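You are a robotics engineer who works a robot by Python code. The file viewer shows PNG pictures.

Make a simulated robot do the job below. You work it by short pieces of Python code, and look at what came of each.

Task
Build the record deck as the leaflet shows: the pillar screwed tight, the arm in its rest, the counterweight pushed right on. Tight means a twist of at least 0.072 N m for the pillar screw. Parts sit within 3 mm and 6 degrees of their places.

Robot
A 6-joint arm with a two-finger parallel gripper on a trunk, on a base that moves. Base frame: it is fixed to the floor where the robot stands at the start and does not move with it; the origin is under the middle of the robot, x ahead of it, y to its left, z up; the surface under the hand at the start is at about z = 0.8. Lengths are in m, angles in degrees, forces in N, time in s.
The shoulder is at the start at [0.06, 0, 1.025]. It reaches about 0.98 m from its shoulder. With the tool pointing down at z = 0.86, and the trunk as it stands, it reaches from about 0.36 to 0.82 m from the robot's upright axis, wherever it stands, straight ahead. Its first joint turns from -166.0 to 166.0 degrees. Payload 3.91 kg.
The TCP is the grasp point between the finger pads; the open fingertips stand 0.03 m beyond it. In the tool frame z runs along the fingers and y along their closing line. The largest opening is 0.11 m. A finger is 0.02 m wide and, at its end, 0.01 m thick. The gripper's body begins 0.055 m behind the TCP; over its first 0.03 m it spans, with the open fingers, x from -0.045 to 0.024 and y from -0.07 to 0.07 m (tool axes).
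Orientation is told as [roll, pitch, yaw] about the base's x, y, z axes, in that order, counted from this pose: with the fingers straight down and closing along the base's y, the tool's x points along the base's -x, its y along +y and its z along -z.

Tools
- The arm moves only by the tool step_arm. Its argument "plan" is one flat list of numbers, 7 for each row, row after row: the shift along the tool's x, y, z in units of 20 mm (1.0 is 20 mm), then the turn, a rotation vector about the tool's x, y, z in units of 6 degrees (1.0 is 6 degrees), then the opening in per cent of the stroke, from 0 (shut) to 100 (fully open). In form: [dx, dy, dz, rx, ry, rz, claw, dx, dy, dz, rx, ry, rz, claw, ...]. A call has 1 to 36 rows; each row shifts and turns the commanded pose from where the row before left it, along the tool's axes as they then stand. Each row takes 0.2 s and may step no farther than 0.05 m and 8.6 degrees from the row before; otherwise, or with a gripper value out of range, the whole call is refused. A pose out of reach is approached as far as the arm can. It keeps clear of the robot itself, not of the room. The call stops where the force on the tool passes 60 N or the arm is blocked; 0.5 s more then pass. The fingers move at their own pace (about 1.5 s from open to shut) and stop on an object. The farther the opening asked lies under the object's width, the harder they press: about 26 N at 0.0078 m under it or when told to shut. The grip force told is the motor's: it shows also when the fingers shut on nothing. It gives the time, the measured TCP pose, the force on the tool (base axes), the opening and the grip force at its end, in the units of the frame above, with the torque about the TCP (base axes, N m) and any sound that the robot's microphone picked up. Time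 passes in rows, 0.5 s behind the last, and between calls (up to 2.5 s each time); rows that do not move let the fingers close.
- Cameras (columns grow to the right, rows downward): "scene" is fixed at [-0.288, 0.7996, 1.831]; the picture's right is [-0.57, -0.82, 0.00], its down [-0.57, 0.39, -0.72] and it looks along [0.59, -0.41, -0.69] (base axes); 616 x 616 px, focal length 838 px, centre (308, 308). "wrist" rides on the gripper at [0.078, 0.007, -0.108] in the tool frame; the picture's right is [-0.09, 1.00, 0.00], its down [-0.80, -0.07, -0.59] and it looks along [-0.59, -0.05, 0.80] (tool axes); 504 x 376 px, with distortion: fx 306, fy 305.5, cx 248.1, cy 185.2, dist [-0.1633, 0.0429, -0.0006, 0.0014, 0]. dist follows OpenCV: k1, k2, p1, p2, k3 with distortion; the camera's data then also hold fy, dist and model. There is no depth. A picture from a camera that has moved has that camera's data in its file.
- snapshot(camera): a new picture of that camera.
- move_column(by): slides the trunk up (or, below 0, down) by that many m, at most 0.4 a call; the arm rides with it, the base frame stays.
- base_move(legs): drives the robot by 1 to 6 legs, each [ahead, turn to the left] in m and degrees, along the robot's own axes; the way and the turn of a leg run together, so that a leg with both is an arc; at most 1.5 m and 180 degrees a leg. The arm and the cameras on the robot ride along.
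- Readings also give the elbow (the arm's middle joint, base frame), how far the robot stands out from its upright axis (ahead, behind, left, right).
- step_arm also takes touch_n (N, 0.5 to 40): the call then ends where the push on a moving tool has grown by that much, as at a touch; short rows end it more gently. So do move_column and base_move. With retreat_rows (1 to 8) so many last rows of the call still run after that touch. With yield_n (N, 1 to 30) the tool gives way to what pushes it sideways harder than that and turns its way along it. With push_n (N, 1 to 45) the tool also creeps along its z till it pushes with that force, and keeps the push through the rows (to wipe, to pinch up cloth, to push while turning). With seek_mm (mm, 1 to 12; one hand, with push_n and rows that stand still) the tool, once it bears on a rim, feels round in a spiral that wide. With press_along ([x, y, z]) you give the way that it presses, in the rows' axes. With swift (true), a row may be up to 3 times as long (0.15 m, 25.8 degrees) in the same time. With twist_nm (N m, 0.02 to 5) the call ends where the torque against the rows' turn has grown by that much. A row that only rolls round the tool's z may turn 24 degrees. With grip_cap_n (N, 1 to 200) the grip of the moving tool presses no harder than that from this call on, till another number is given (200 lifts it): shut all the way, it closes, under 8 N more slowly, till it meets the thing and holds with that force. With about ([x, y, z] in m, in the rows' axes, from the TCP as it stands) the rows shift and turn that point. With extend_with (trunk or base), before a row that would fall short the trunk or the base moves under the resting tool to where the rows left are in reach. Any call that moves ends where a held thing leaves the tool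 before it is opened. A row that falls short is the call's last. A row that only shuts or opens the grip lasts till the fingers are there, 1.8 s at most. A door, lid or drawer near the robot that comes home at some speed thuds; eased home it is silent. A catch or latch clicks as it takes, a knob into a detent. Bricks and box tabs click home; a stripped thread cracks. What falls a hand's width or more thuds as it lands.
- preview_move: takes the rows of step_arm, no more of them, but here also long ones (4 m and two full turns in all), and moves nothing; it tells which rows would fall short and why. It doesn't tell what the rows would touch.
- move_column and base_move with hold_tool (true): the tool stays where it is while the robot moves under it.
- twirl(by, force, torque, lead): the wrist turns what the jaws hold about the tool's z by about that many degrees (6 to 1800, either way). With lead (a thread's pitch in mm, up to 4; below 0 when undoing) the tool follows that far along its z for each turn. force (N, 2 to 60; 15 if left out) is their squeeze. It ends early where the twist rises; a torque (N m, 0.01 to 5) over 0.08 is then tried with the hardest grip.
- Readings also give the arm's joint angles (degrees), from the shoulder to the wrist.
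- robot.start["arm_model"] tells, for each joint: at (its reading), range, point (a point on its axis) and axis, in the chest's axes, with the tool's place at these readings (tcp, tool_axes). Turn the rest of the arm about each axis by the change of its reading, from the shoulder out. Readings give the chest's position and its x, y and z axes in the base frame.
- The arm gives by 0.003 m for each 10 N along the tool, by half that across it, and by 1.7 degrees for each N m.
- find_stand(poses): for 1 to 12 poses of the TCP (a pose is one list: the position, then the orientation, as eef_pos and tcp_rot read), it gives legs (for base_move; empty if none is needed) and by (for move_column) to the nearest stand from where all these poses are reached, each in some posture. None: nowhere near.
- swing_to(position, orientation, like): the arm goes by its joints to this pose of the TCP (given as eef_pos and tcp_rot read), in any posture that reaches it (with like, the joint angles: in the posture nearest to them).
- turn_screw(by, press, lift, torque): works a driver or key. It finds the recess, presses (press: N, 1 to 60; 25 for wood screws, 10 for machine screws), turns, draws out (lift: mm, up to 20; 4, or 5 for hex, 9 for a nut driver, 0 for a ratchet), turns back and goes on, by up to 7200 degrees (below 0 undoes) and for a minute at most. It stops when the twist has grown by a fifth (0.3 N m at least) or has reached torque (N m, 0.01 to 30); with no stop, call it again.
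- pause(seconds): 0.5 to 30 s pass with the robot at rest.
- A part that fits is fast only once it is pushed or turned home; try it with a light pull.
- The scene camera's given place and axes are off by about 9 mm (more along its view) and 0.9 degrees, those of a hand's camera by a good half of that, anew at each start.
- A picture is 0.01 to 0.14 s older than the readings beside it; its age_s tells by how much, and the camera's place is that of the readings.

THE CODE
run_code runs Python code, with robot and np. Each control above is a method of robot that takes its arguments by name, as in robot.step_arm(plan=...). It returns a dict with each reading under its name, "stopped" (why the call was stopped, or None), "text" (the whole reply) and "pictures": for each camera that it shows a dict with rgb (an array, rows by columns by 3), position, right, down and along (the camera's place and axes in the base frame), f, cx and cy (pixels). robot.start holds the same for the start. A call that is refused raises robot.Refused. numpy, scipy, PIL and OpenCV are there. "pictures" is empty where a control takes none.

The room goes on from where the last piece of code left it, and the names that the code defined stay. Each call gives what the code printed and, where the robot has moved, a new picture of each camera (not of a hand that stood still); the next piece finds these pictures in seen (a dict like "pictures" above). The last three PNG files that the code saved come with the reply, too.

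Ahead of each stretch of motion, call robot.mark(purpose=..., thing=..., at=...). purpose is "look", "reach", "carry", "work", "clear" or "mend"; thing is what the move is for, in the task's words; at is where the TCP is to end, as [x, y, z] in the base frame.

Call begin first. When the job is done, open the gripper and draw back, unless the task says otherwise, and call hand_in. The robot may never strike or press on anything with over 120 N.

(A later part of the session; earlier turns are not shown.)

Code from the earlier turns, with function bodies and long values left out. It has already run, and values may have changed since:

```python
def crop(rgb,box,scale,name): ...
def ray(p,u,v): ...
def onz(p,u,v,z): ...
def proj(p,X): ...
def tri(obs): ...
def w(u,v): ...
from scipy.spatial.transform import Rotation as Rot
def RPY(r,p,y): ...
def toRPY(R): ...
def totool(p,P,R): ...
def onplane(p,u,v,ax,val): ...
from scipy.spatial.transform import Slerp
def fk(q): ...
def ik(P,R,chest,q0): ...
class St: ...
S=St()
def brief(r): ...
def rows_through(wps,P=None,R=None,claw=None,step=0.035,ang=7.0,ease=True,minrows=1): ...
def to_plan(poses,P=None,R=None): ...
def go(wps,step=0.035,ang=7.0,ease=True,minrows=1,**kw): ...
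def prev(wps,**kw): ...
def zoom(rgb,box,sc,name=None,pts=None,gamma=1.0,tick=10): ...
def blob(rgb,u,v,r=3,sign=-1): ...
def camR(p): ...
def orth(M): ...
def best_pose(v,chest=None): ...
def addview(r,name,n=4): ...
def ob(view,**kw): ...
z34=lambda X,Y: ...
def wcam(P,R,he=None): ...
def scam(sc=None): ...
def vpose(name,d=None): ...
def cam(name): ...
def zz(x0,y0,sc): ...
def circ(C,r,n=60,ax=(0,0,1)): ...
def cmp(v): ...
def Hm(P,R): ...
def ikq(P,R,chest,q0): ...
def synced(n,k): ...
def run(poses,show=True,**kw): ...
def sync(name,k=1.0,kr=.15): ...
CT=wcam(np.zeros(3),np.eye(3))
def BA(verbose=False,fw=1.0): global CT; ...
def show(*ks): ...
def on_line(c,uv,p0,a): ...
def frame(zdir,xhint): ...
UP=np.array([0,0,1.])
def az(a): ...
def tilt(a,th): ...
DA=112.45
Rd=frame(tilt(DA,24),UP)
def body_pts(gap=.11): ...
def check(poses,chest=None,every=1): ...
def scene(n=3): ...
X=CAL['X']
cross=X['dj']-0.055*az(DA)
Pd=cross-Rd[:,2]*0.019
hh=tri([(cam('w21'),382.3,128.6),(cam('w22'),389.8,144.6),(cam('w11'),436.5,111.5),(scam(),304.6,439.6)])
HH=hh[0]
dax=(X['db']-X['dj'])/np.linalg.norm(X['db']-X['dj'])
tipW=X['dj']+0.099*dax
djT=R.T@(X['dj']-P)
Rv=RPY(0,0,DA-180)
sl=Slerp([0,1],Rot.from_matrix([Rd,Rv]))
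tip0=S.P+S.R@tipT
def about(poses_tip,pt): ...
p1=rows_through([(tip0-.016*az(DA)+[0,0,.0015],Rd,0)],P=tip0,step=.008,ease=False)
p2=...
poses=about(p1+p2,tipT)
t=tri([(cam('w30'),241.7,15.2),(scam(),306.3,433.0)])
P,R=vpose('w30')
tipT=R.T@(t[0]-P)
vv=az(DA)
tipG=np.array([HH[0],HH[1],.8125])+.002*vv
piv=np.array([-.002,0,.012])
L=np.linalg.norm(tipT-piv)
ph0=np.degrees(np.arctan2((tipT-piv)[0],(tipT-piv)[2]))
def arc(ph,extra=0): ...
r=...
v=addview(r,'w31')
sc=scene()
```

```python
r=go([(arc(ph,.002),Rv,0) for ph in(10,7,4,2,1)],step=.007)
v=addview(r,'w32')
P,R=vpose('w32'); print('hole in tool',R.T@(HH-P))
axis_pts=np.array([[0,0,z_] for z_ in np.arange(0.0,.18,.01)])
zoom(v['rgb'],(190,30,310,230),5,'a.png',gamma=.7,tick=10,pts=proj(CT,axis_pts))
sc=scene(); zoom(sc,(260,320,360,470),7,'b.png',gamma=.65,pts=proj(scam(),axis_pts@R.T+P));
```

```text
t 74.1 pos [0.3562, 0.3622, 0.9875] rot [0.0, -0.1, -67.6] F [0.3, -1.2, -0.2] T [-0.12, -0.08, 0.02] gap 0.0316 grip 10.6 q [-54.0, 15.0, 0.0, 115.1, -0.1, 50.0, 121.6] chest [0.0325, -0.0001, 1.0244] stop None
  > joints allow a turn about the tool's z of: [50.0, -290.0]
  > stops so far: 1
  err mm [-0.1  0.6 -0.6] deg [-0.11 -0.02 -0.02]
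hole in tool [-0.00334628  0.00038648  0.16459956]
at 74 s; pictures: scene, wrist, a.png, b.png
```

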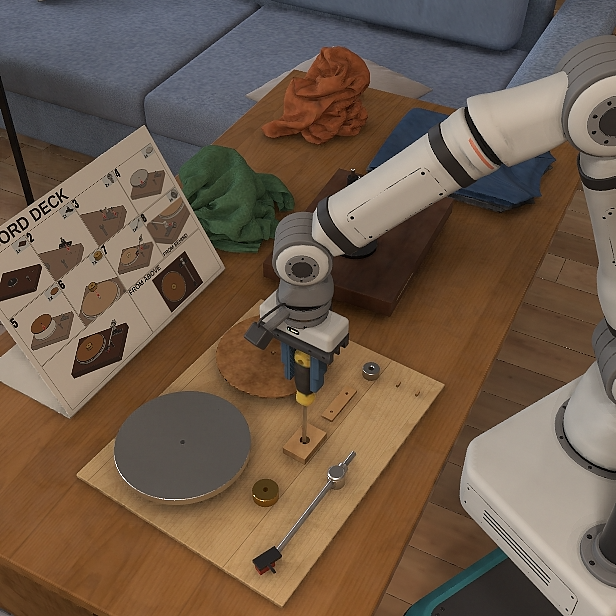

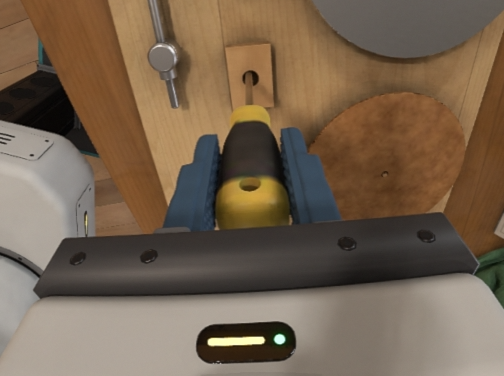

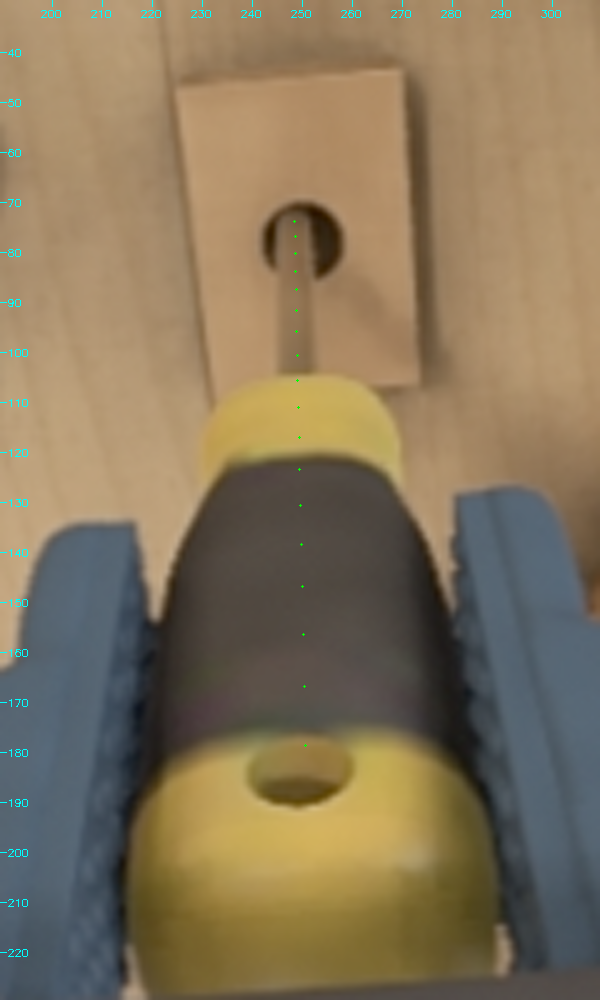

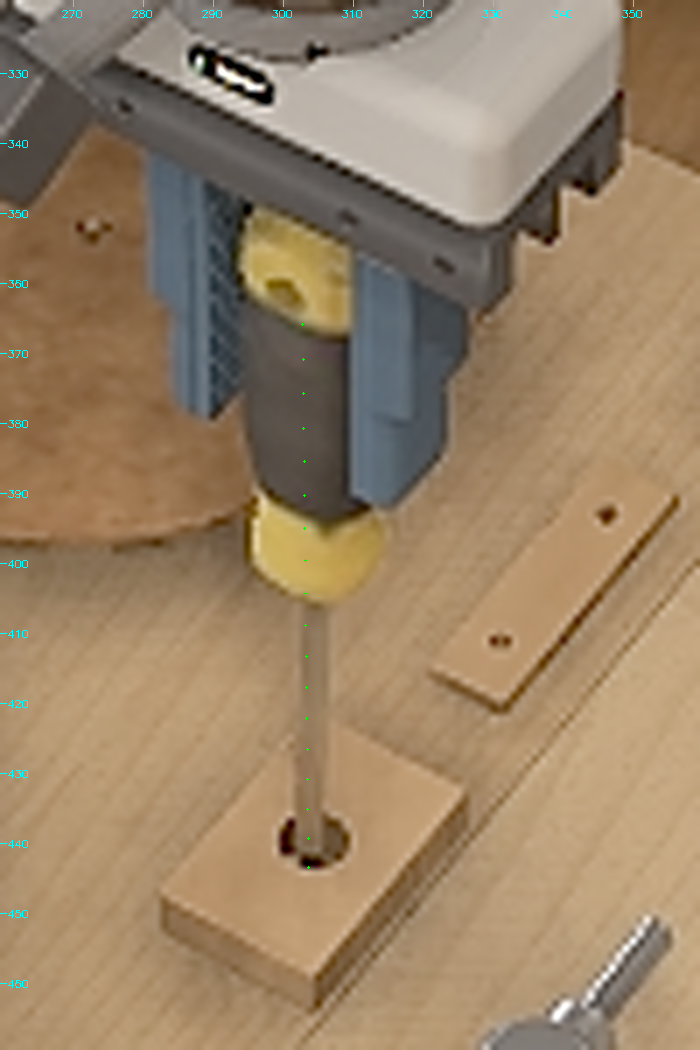

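```python
Pq=S.P-.0015*vv
r=run([(Pq,Rv,0),(Pq,Rv,0),(Pq,Rv,0)],grip_cap_n=200)
robot.mark(purpose='carry',thing='screwdriver',at=[0.803,-0.035,1.04])
z0=r['chest position'][2]
r=robot.move_column(by=0.14); brief(r); S.last=r
S.P=S.P+[0,0,r['chest position'][2]-z0]
v=addview(r,'w33'); cmp(v); P,R=vpose('w33')
zoom(v['rgb'],(220,55,280,135),12,'a.png',gamma=.7,tick=10,pts=proj(CT,axis_pts))
sc=scene(); u0,v0=proj(scam(),P+R@[0,0,.13])[0].astype(int); zoom(sc,(u0-30,v0-50,u0+30,v0+40),11,'b.png',gamma=.65,pts=proj(scam(),axis_pts@R.T+P)); print(u0,v0)
```

```text
t 75.0 pos [0.3562, 0.3606, 0.9886] rot [0.0, 0.0, -67.6] F [0.8, 0.3, -0.9] T [-0.02, 0.01, -0.01] gap 0.0316 grip 25.5 q [-53.8, 14.8, 0.0, 115.2, 0.0, 50.0, 121.4] chest [0.0325, -0.0001, 1.0244] stop None
  > mean force: [-0.43, -0.33, -0.71]
  > joints allow a turn about the tool's z of: [50.0, -290.0]
  > stops so far: 1
  err mm [-0.3  0.6  0.5] deg [ 0.   -0.   -0.05]
t 77.3 pos [0.3548, 0.36, 1.1277] rot [0.0, 0.0, -67.6] F [0.2, 0.5, -1.2] T [-0.01, -0.04, 0.0] gap 0.0316 grip 25.8 q [-53.8, 14.8, 0.0, 115.0, 0.0, 50.3, 121.4] chest [0.0324, -0.0001, 1.1623] stop None
  > stops so far: 1
w33 cam [-1.3 -0.3  2.5] [-0.1  -0.02 -0.15] eef [-1.7  0.3  2.1] [ 0.    0.   -0.05] fk [-0.2  0.6  1.1] [-0.08  0.05 -0.05]
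303 360
at 77 s; pictures: scene, wrist, a.png, b.png
```

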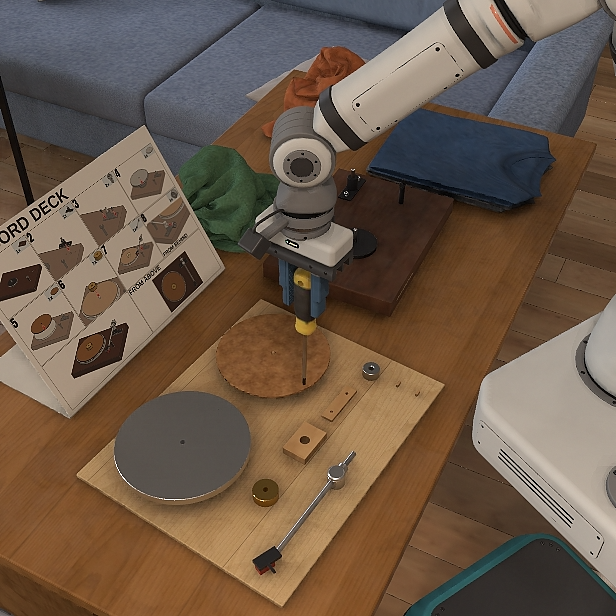

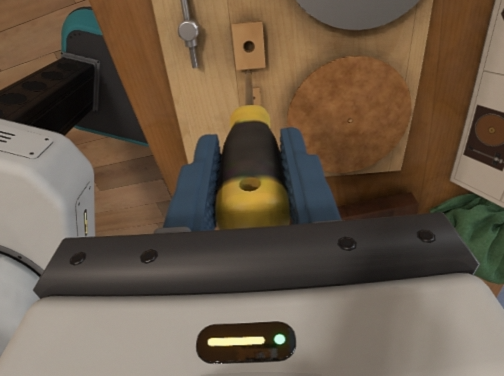

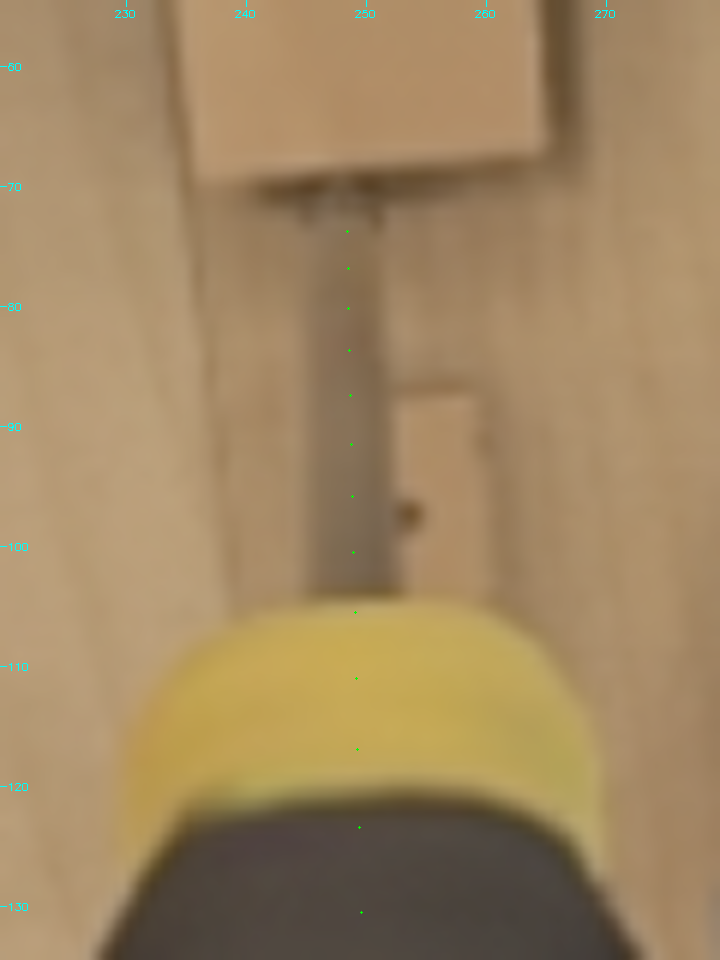

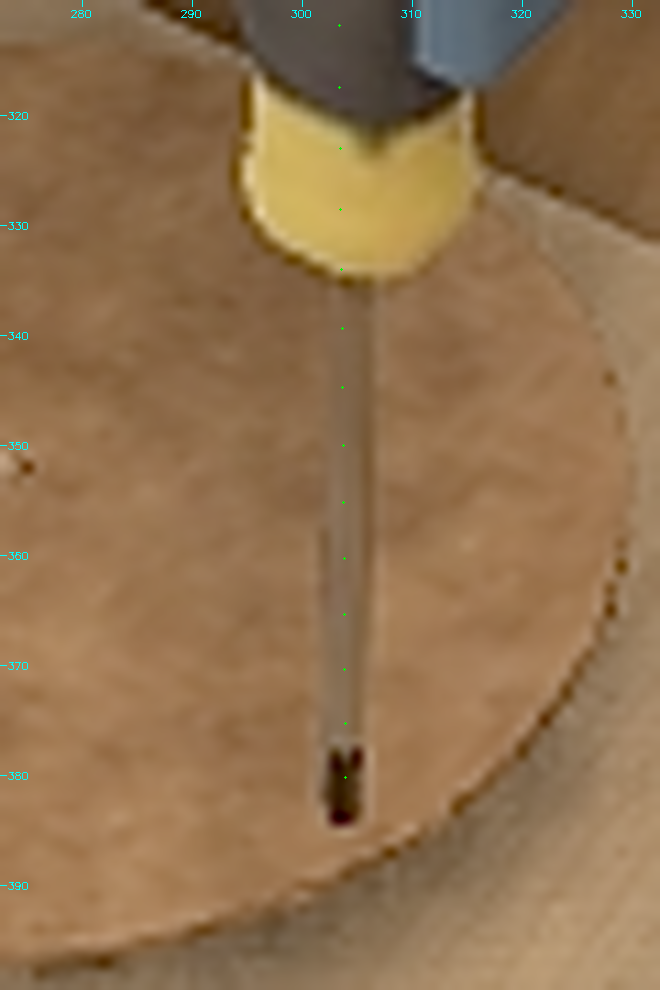

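```python
t=tri([(cam('w33'),248.1,69.5),(scam(),303.5,384.6)]); P,R=vpose('w33'); print(t,R.T@(t[0]-P))
tipT=np.array([.001,-.0004,.1765])
sync('w33',.8,.2)
Rw=RPY(0,0,20)
S2=np.array([.8028,-.0354,.857]); S1=np.array([.8342,-.0872,.857])
Tg=S2+[0,0,.02]-Rw@tipT
robot.mark(purpose='carry',thing='screwdriver',at=[round(float(x),3) for x in Tg])
wps=[([0.76,0.0,1.115],RPY(0,0,15),0),(Tg+[0,0,.03],Rw,0),(Tg,Rw,0)]
check(rows_through(wps),every=4)
r=go(wps,step=.035); v=addview(r,'w34'); cmp(v); P,R=vpose('w34')
pts=np.array([P+R@tipT,S2,S1])
zoom(v['rgb'],(180,40,290,110),11,'a.png',gamma=.55,tick=10,pts=proj(cam('w34'),pts))
sc=scene(); zoom(sc,(325,155,375,210),18,'b.png',gamma=.55,pts=proj(scam(),pts));
```

```text
(array([0.3544, 0.3614, 0.9502]), [0.0002, 0.0002]) [ 0.00191081 -0.00024016  0.17731584]
0 [0.368 0.349 1.127] [-51.7  14.5 115.4  -0.   50.1 116.7] 0.0 low [0.373 0.362 1.097]
4 [0.468 0.26  1.124] [-34.7  16.2 113.5  -0.   50.3  79.3] 0.0 low [0.468 0.274 1.094]
8 [0.568 0.171 1.121] [-19.8  22.3 104.6  -0.   53.   44. ] 0.0 low [0.563 0.184 1.091]
12 [0.668 0.082 1.118] [-8.1 32.1 88.9 -0.  59.  11.9] 0.0 low [0.659 0.093 1.088]
16 [ 0.767 -0.006  1.11 ] [  0.5  46.3  64.5  -0.   69.2 -16.3] 0.0 low [ 0.777 -0.003  1.08 ]
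19 [ 0.804 -0.035  1.053] [  2.8  56.   54.8  -0.   69.2 -22.8] 0.0 low [ 0.813 -0.031  1.023]
t 82.4 pos [0.8031, -0.0335, 1.054] rot [-0.2, 0.0, 19.7] F [-0.6, 0.3, -0.2] T [-0.01, 0.0, 0.01] gap 0.0316 grip 25.6 q [2.6, 56.0, 0.0, 54.7, -0.3, 69.2, -22.3] chest [0.0328, -0.0001, 1.1624] stop None
  > joints allow a turn about the tool's z of: [190.0, -150.0]
  > stops so far: 1
  err mm [0.2 1.3 0.7] deg [-0.24 -0.08 -0.25]
w34 cam [0.4 0.9 1.4] [-0.3  -0.03 -0.32] eef [-0.5  1.2  0.5] [-0.19 -0.07 -0.3 ] fk [1.  1.3 0.9] [-0.28 -0.09 -0.19]
at 82 s; pictures: scene, wrist, a.png, b.png
```

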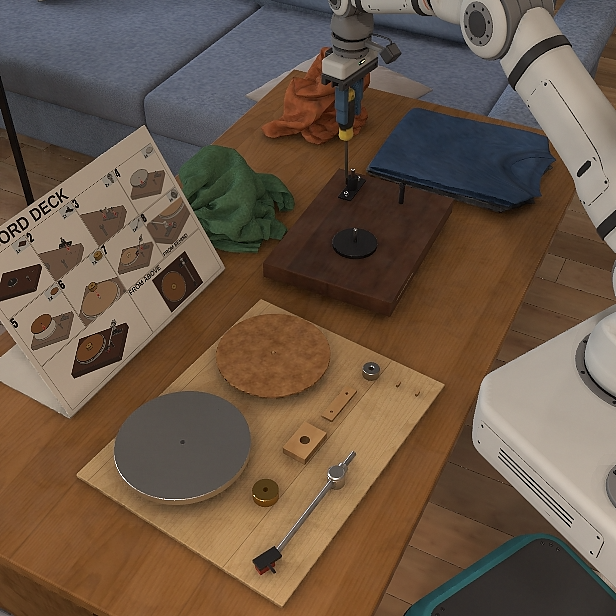

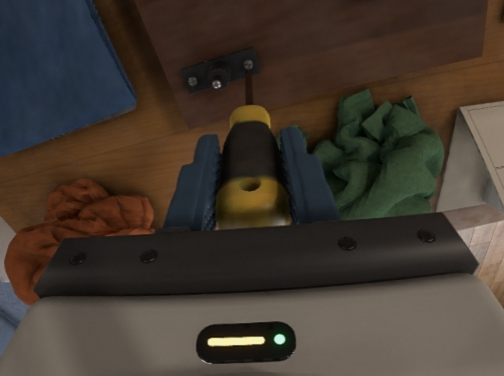

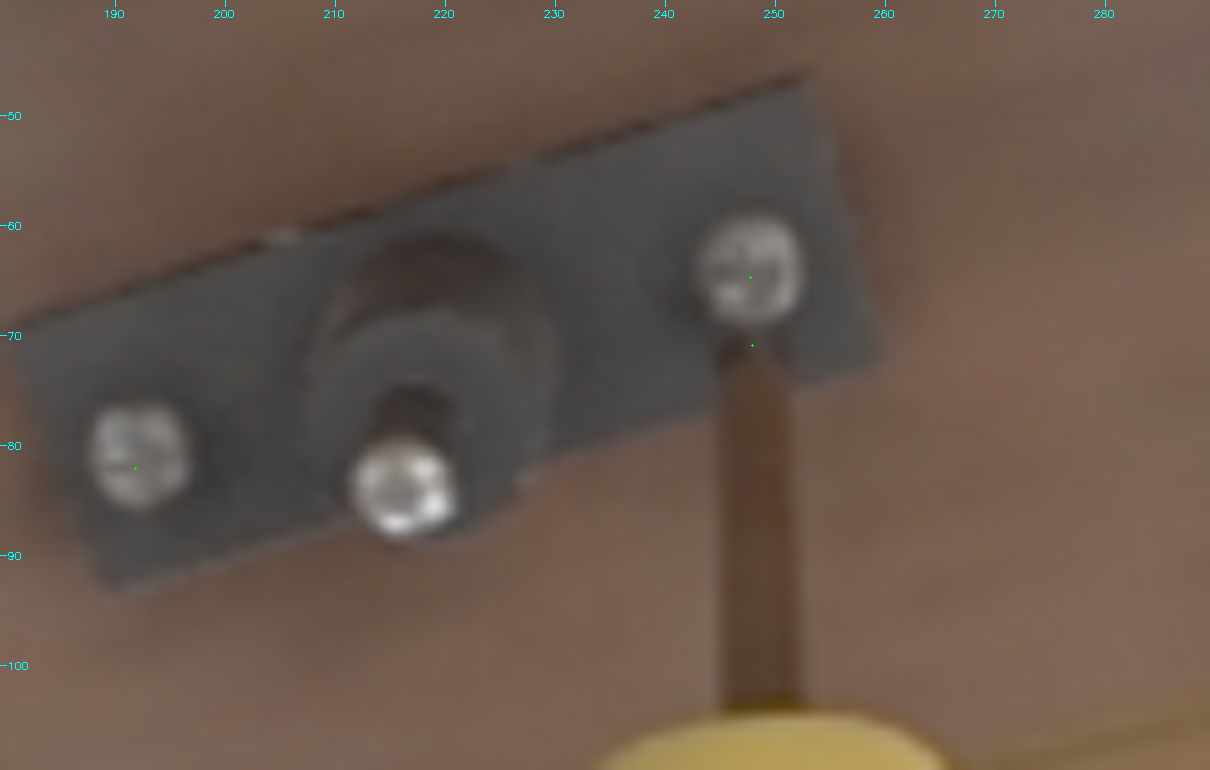

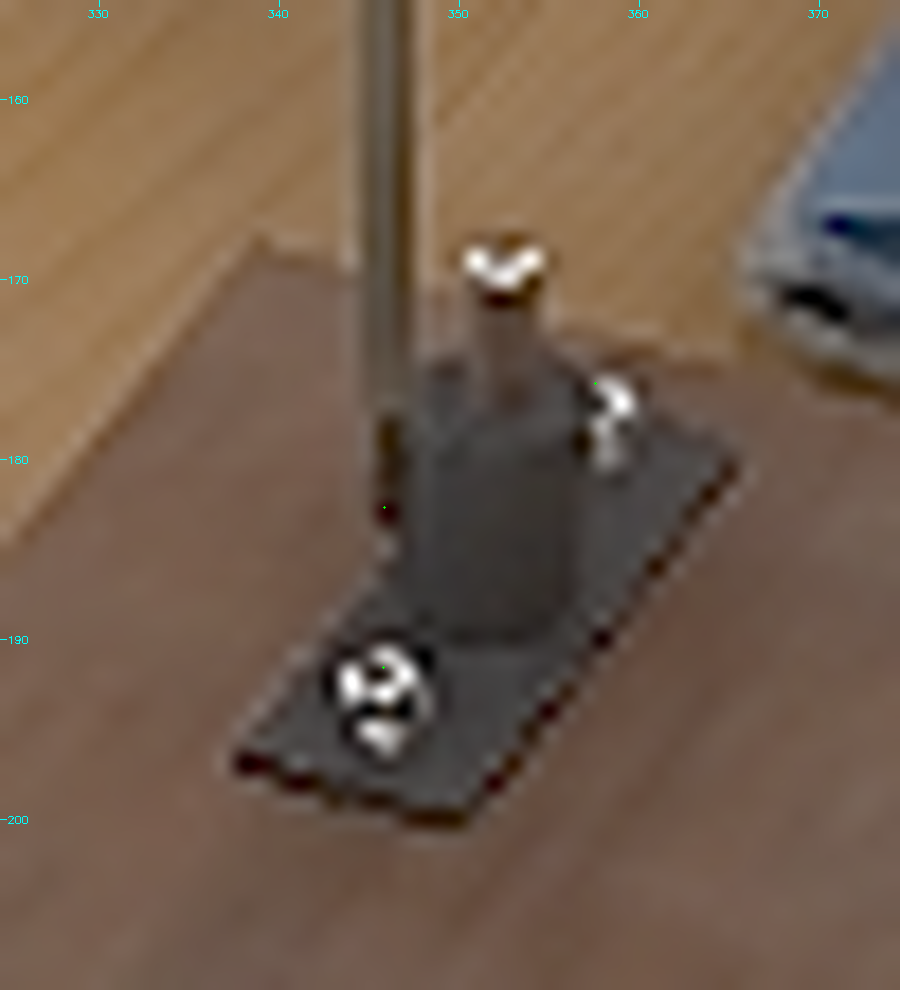

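```python
tipT=np.array([.0013,-.0003,.1772])
P,R=vpose('w34'); tip=P+R@tipT; hd=onz(cam('w34'),247.9,64.4,.8565); print(tip,hd)
d=hd+[0,0,.0065]-tip; print(d)
robot.mark(purpose='work',thing='pillar screw',at=[0.804,-0.035,1.028])
r=go([(S.P+d,Rw,0)],step=.006)
v=addview(r,'w35'); P,R=vpose('w35'); print('tip-head',(P+R@tipT-hd).round(4))
zoom(v['rgb'],(180,40,290,110),11,'a.png',gamma=.55,tick=10,pts=proj(cam('w35'),np.array([P+R@tipT,hd])))
off=(P+R@tipT-hd)
if np.hypot(*off[:2])<.0015:
    r=robot.turn_screw(by=3600,press=10,lift=4,torque=0.11); brief(r); S.last=r
    S.P=np.array(r['eef_pos']); S.R=RPY(*r['tcp_rot'])
    v=addview(r,'w36'); P,R=vpose('w36')
    zoom(v['rgb'],(180,20,320,140),8,'b.png',gamma=.55,tick=10,pts=proj(cam('w36'),np.array([P+R@tipT,hd])))
    sc=scene(); zoom(sc,(325,155,375,210),18,'c.png',gamma=.55)
```

```text
[ 0.80298127 -0.03509392  0.87725499] [ 0.80259334 -0.03525983  0.8565    ]
[-0.00038793 -0.00016591 -0.01425499]
t 83.4 pos [0.8038, -0.0338, 1.04] rot [-0.2, 0.0, 19.7] F [0.0, 0.6, -0.5] T [0.01, 0.01, 0.02] gap 0.0316 grip 25.6 q [2.6, 56.8, 0.0, 55.5, -0.3, 67.7, -22.3] chest [0.0328, -0.0001, 1.1624] stop None
  > joints allow a turn about the tool's z of: [190.0, -150.0]
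  > stops so far: 1
  err mm [0.7 1.3 0.5] deg [-0.23 -0.03 -0.24]
tip-head [0.0004 0.0001 0.0061]
t 146.9 pos [0.8034, -0.0345, 1.0333] rot [-0.1, -0.5, -136.2] F [0.1, -0.2, -0.6] T [-0.02, 0.0, 0.02] gap 0.0316 grip 25.0 q [2.7, 57.1, 0.0, 55.7, -0.3, 67.5, 133.6] chest [0.0329, -0.0001, 1.1623] stop None
  > stops so far: 1
  > turned: 756.0
at 147 s; pictures: scene, wrist, a.png, b.png, c.png
```

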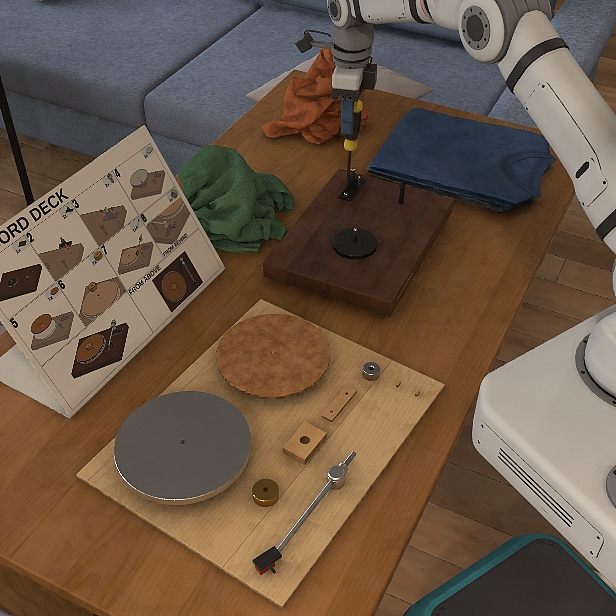

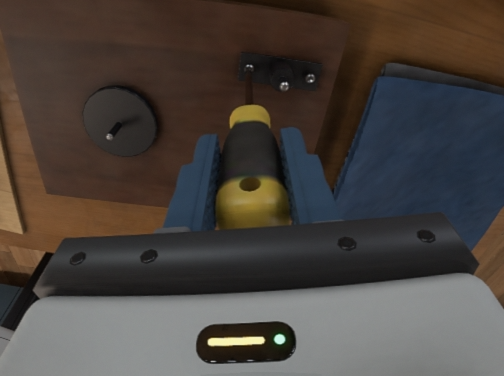

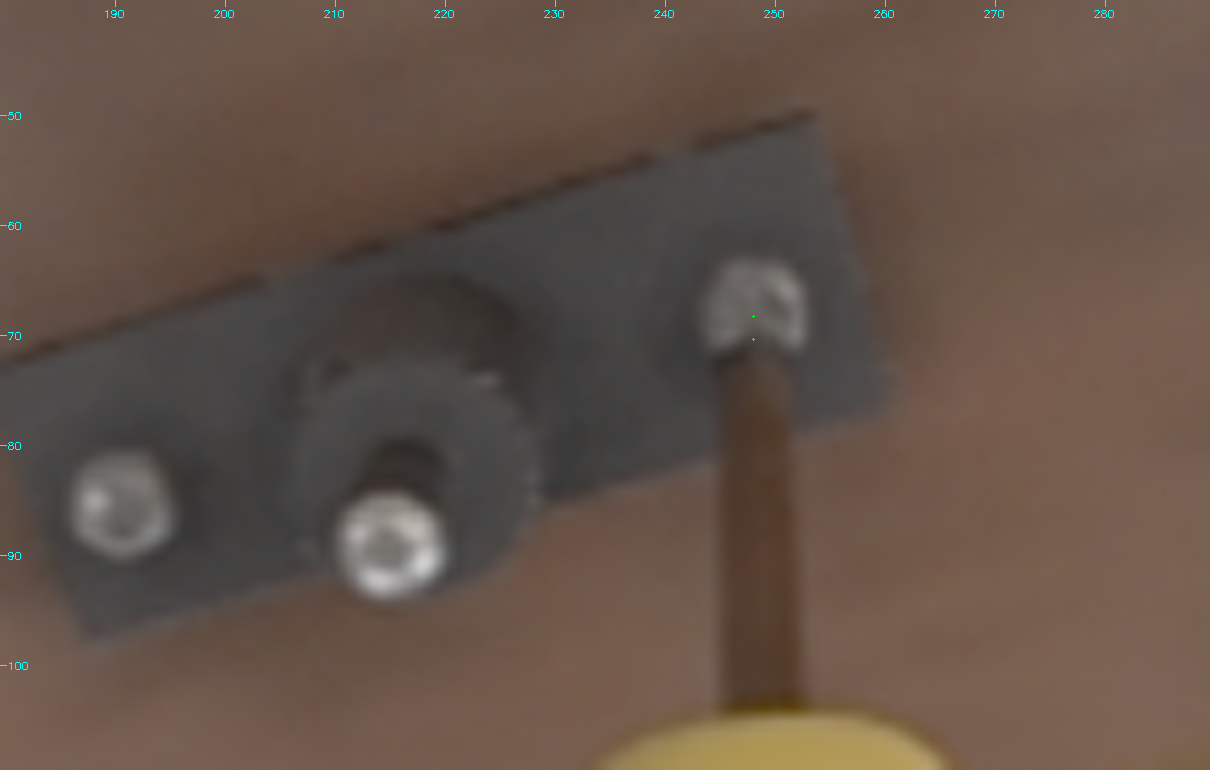

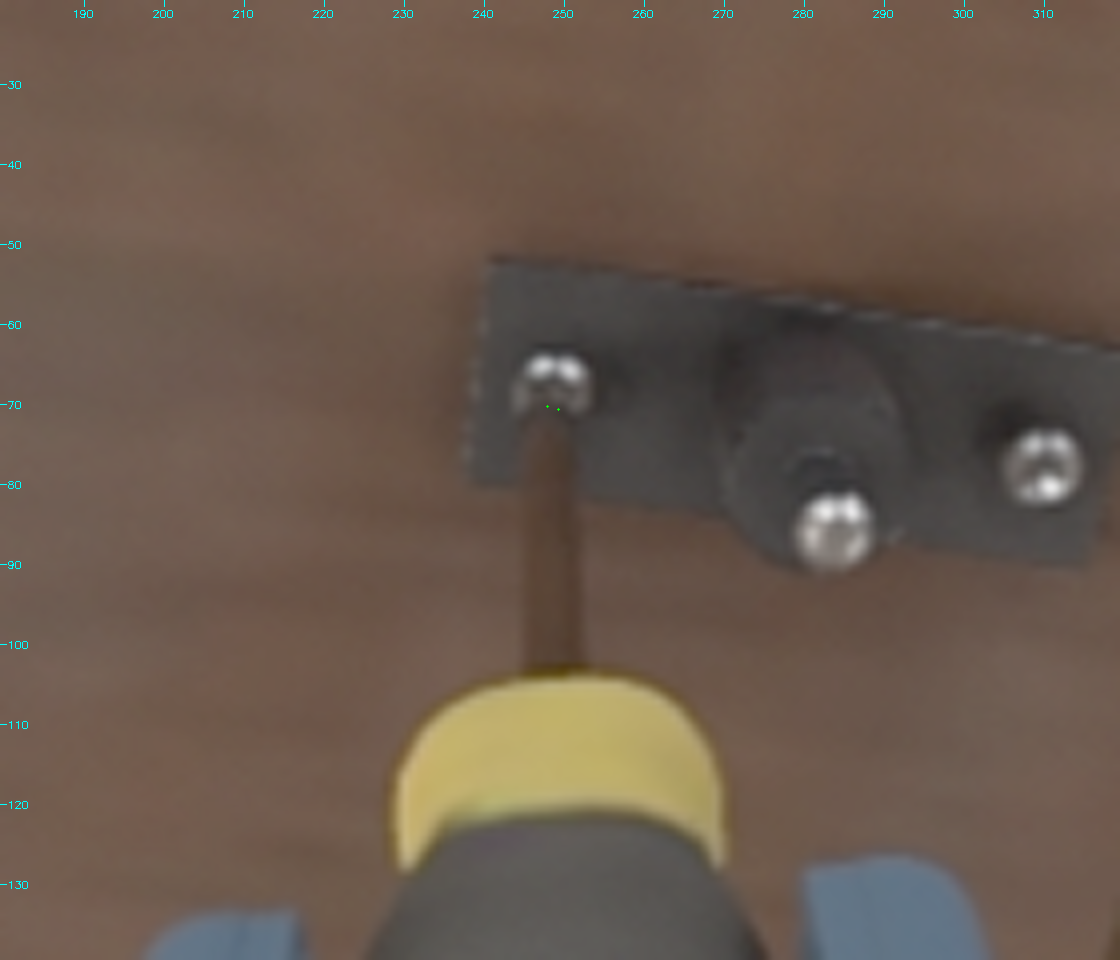

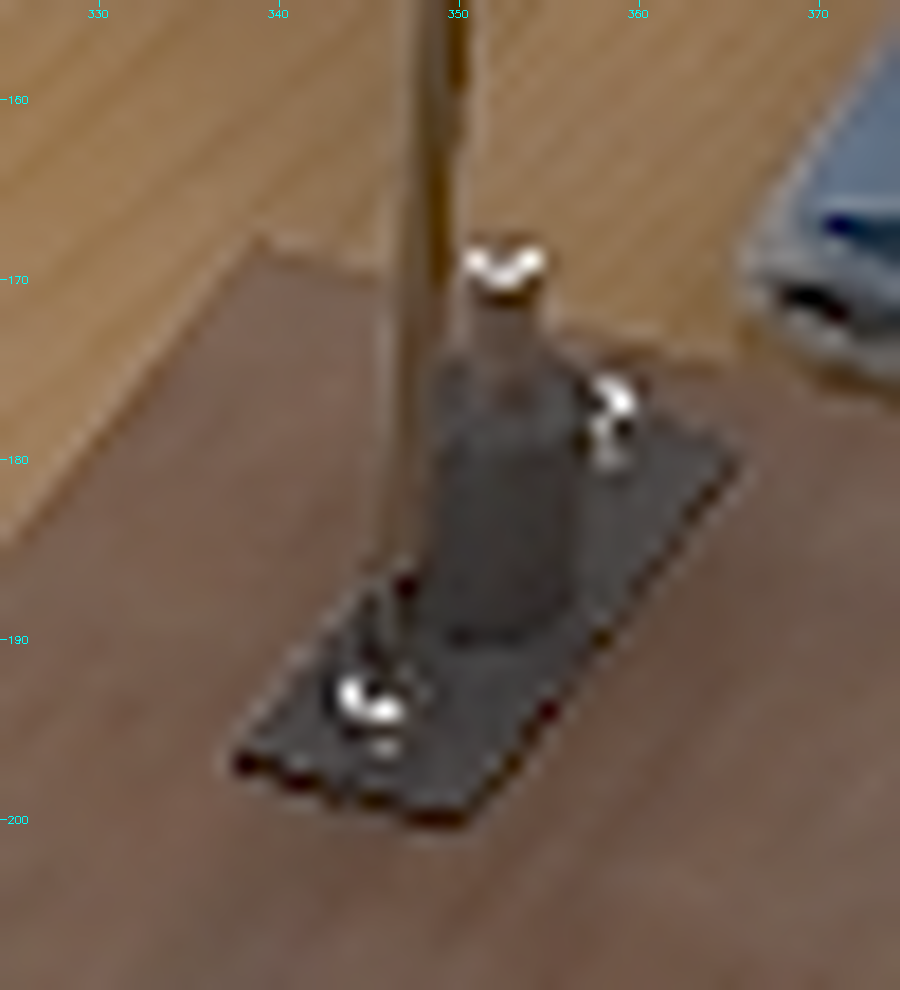

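```python
print(r['text']); print([k for k in r])
def screw_call(name,**kw):
    r=robot.turn_screw(**kw); brief(r); S.last=r
    S.P=np.array(r['eef_pos']); S.R=RPY(*r['tcp_rot'])
    v=addview(r,name); P,R=vpose(name); print('tip',(P+R@tipT).round(4))
    zoom(v['rgb'],(180,20,320,140),8,'b.png',gamma=.55,tick=10,pts=proj(cam(name),np.array([P+R@tipT])))
    sc=scene(); zoom(sc,(325,155,375,210),18,'c.png',gamma=.55)
    return r
r=screw_call('w37',by=3600,press=10,lift=4,torque=0.11)
```

```text
time_s: 146.9
eef_pos: [0.8034, -0.0345, 1.0333]
tcp_rot: [-0.1, -0.5, -136.2]
wrist_force: [0.1, -0.2, -0.6]
ft_torque: [-0.02, 0.0, 0.02]
finger_gap: 0.0316
grip_force: 25.0
joint angles: [2.7, 57.1, 0.0, 55.7, -0.3, 67.5, 133.6]
elbow: [0.4488, -0.016, 1.3477]
trunk travel left (down, up): [-0.588, 0.022]
robot x, y, heading: [0.0284, -0.0004, -0.0]
stands out: [0.858, 0.26, 0.263, 0.263]
chest position: [0.0329, -0.0001, 1.1623]
chest axes: [[1.0, 0.0, -0.0004], [0.0, 1.0, 0.0], [0.0004, 0.0, 1.0]]
stops so far: 1
turned: 756.0
['stopped', 'text', 'time_s', 'eef_pos', 'tcp_rot', 'wrist_force', 'ft_torque', 'finger_gap', 'grip_force', 'joint angles', 'elbow', 'trunk travel left (down, up)', 'robot x, y, heading', 'stands out', 'chest position', 'chest axes', 'stops so far', 'turned', 'pictures']
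t 196.0 pos [0.8034, -0.0351, 1.0315] rot [-0.1, -0.5, -116.4] F [-0.3, -0.1, -1.1] T [0.0, 0.03, -0.03] gap 0.0316 grip 25.9 q [2.8, 57.4, 0.0, 55.5, -0.4, 67.5, 113.8] chest [0.0336, -0.0005, 1.1616] stop None
  > stops so far: 1
  > turned: 914.0
tip [ 0.8016 -0.0356  0.8542]
at 196 s; pictures: scene, wrist, b.png, c.png
```

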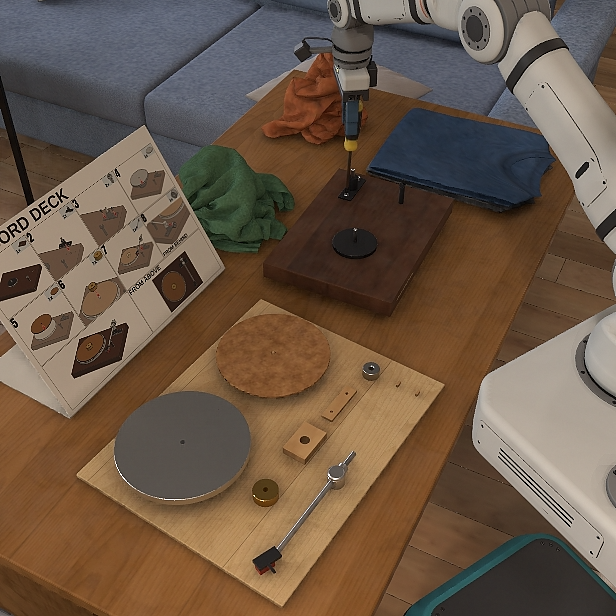

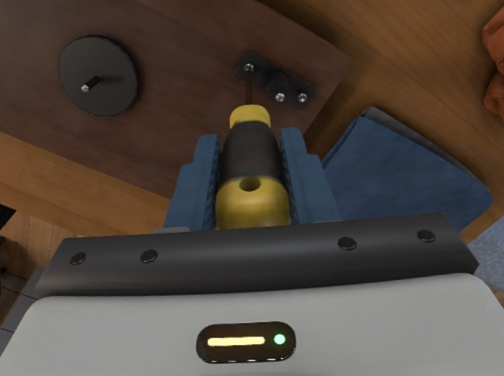

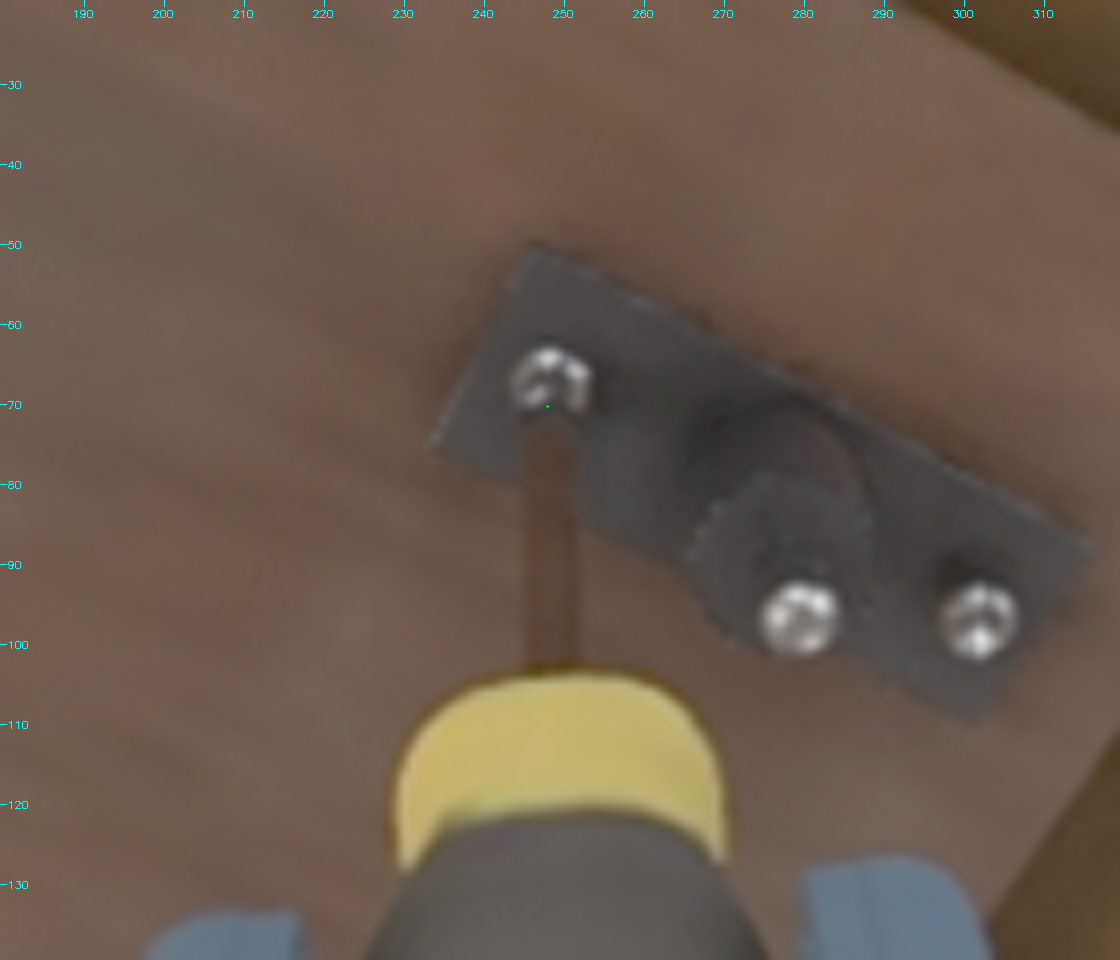

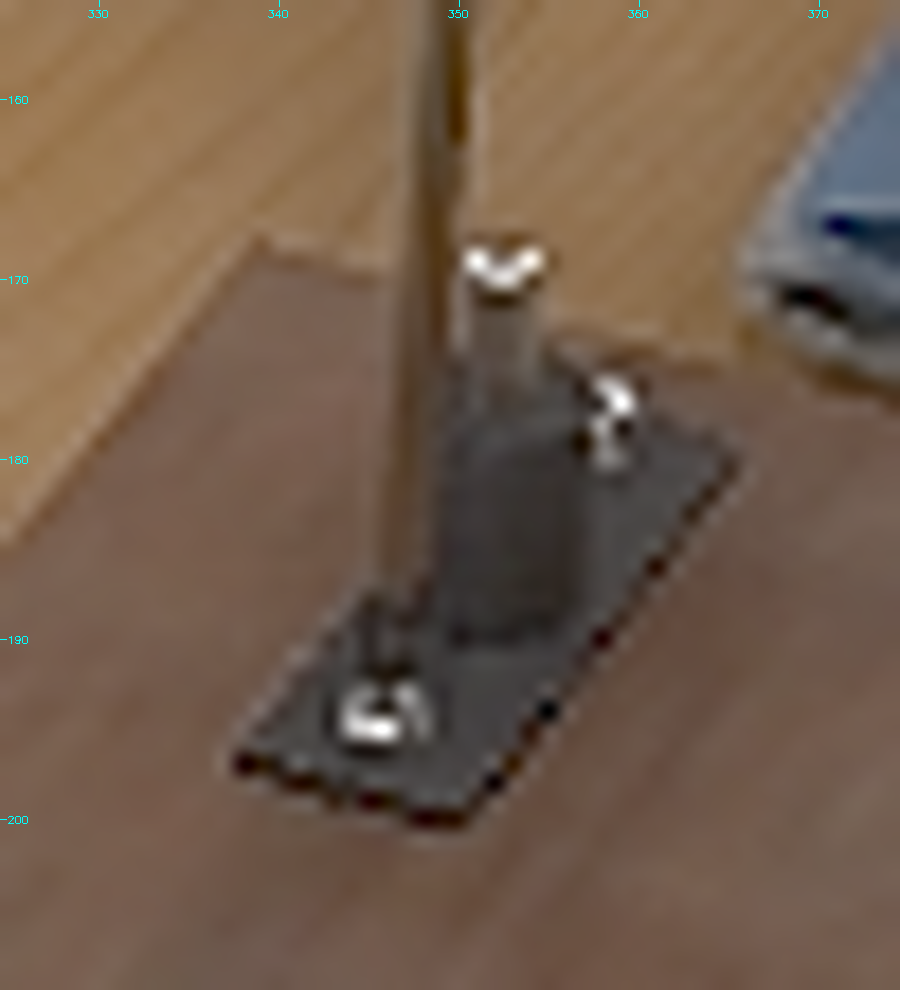

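```python
r=screw_call('w38',by=3600,press=10,lift=4,torque=0.11)
```

```text
t 203.2 pos [0.8027, -0.0359, 1.0276] rot [0.1, -0.8, -28.3] F [-0.3, 0.6, 0.6] T [0.04, -0.03, -0.03] gap 0.0316 grip 25.4 q [2.7, 56.8, 0.0, 57.4, -0.3, 65.0, 25.7] chest [0.0333, -0.0005, 1.1614] stop the twist has grown
  > stops so far: 1
  > turned: 75.0
  > stopped: the twist has grown
tip [ 0.8039 -0.0361  0.8501]
at 203 s; pictures: scene, wrist, b.png, c.png
```

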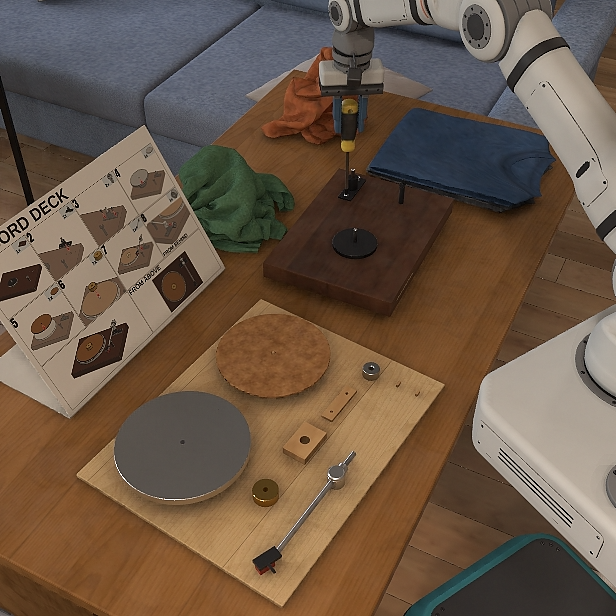

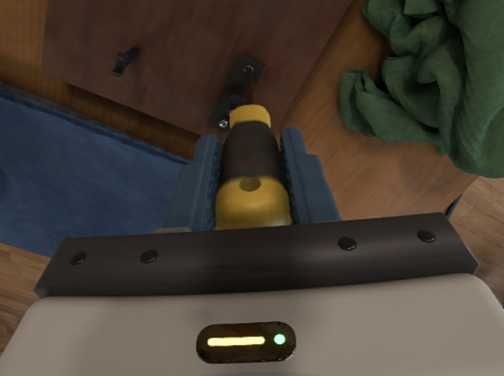

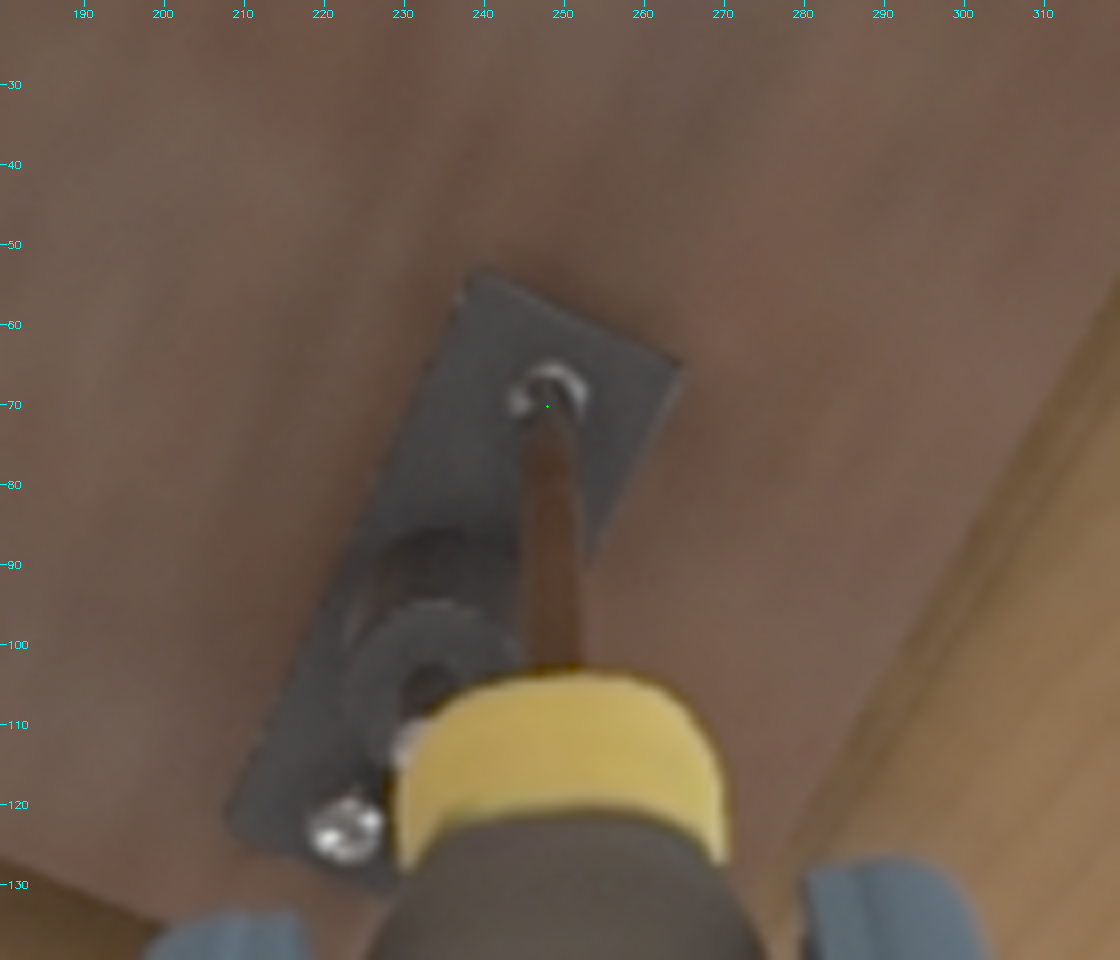

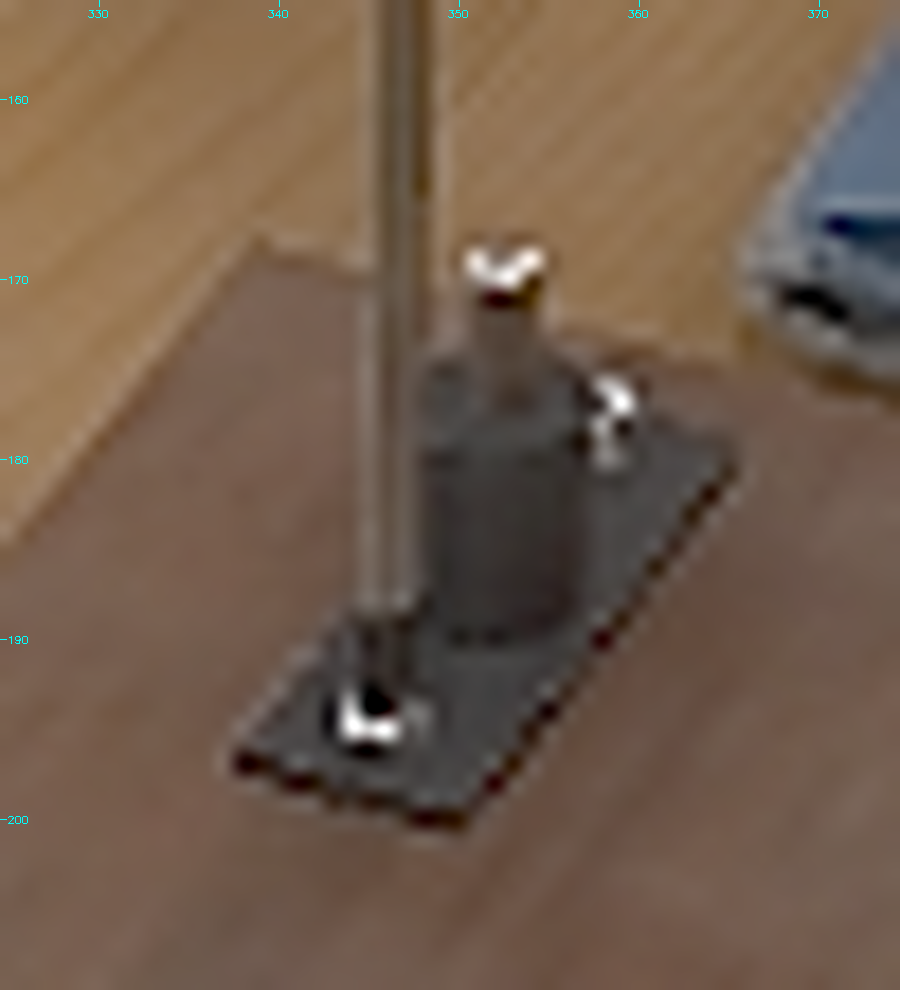

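```python
plan=[0,0,0,0,0,0,0]*4+[0,0,0,0,0,0.6/6,0]*28
r=robot.step_arm(plan=plan,push_n=8,twist_nm=0.085); brief(r); S.last=r
ts=[]
for i in range(3):
    q=robot.pause(seconds=0.5); ts.append(q['ft_torque']); print(q['ft_torque'],q['wrist_force'],q['tcp_rot'],q['eef_pos'])
```

```text
t 208.7 pos [0.8032, -0.0335, 1.0267] rot [-0.2, -1.0, -34.9] F [-0.5, 0.2, 0.7] T [0.05, 0.04, 0.03] gap 0.0316 grip 25.1 q [2.5, 56.9, 0.0, 57.3, -0.8, 65.1, 32.7] chest [0.0323, 0.0012, 1.1626] stop stopped in row 17: the torque grew by the amount asked; the commanded pose is now the measured one
  > joints allow a turn about the tool's z of: [140.0, -200.0]
  > stops so far: 1
  > stopped in row 17: the torque grew by the amount asked; the commanded pose is now the measured one
[0.0, 0.06, 0.01] [0.3, -1.0, 0.1] [-0.2, -0.9, -34.9] [0.8035, -0.0336, 1.0267]
[-0.01, 0.05, -0.01] [-1.4, 1.2, 1.2] [-0.3, -0.9, -34.9] [0.8036, -0.0336, 1.0267]
[-0.02, 0.05, 0.0] [-0.5, -0.5, 0.6] [-0.3, -0.9, -34.9] [0.8036, -0.0336, 1.0267]
at 210 s; pictures: scene, wrist
```

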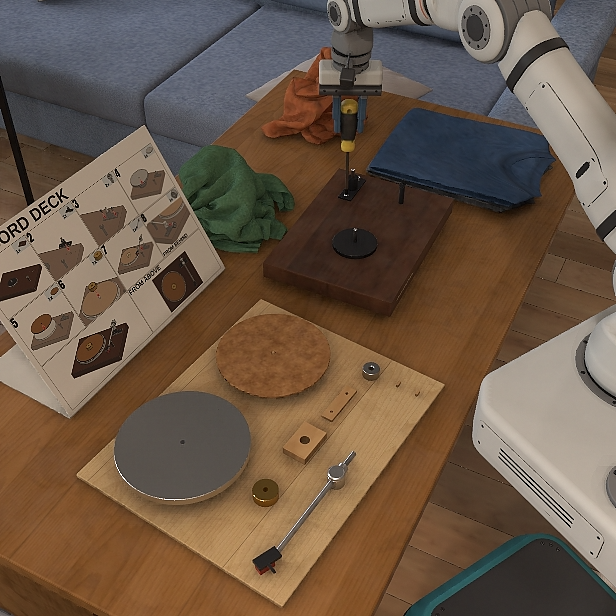

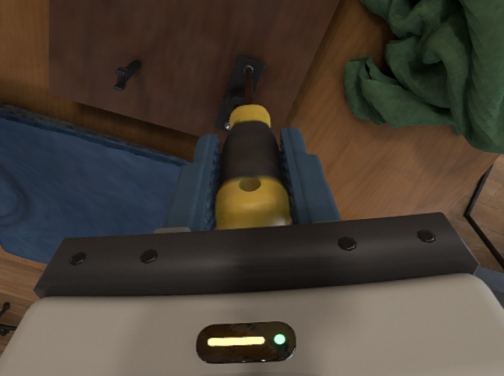

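```python
v=addview(q,'w39'); S.P,S.R=vpose('w39'); S.last=q
tipT=np.array([.002,-.0003,.1772])
Tg=S1+[0,0,.02]-Rw@tipT
robot.mark(purpose='carry',thing='screwdriver',at=[round(float(x),3) for x in Tg])
Rm_=RPY(0,0,-33)
poses=rows_through([(S.P+[0,0,.012],S.R,0)],step=.008,ease=False)
poses+=rows_through([(np.r_[S.P[:2]+[.003,-.004],1.082],RPY(0,0,-20),0),(np.r_[Tg[:2]+[-.003,.005],1.082],RPY(0,0,8),0),(Tg,Rw,0)],P=poses[-1][0],step=.02)
r=run(poses); v=addview(r,'w40'); cmp(v); P,R=vpose('w40')
pts=np.array([P+R@tipT,S2-[0,0,.004],S1])
zoom(v['rgb'],(220,30,330,110),11,'a.png',gamma=.55,tick=10,pts=proj(cam('w40'),pts))
sc=scene(); zoom(sc,(325,155,375,210),18,'b.png',gamma=.55,pts=proj(scam(),pts));
```

```text
t 213.0 pos [0.8373, -0.0866, 1.0524] rot [-0.1, 0.0, 20.0] F [0.0, 0.1, -1.7] T [0.01, -0.02, 0.0] gap 0.0316 grip 25.8 q [6.6, 65.4, 0.0, 36.0, -0.1, 78.5, -26.4] chest [0.0322, -0.0002, 1.1626] stop None
  > joints allow a turn about the tool's z of: [200.0, -140.0]
  > stops so far: 1
  err mm [ 1.2 -0.4 -1.1] deg [-0.1  -0.06 -0.09]
w40 cam [ 2.  -1.1 -0.9] [-0.03  0.03 -0.18] eef [ 1.3 -0.4 -1.8] [-0.09 -0.03  0.  ] fk [ 1.1 -0.4 -0.4] [-0.11 -0.09 -0.18]
at 213 s; pictures: scene, wrist, a.png, b.png
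```

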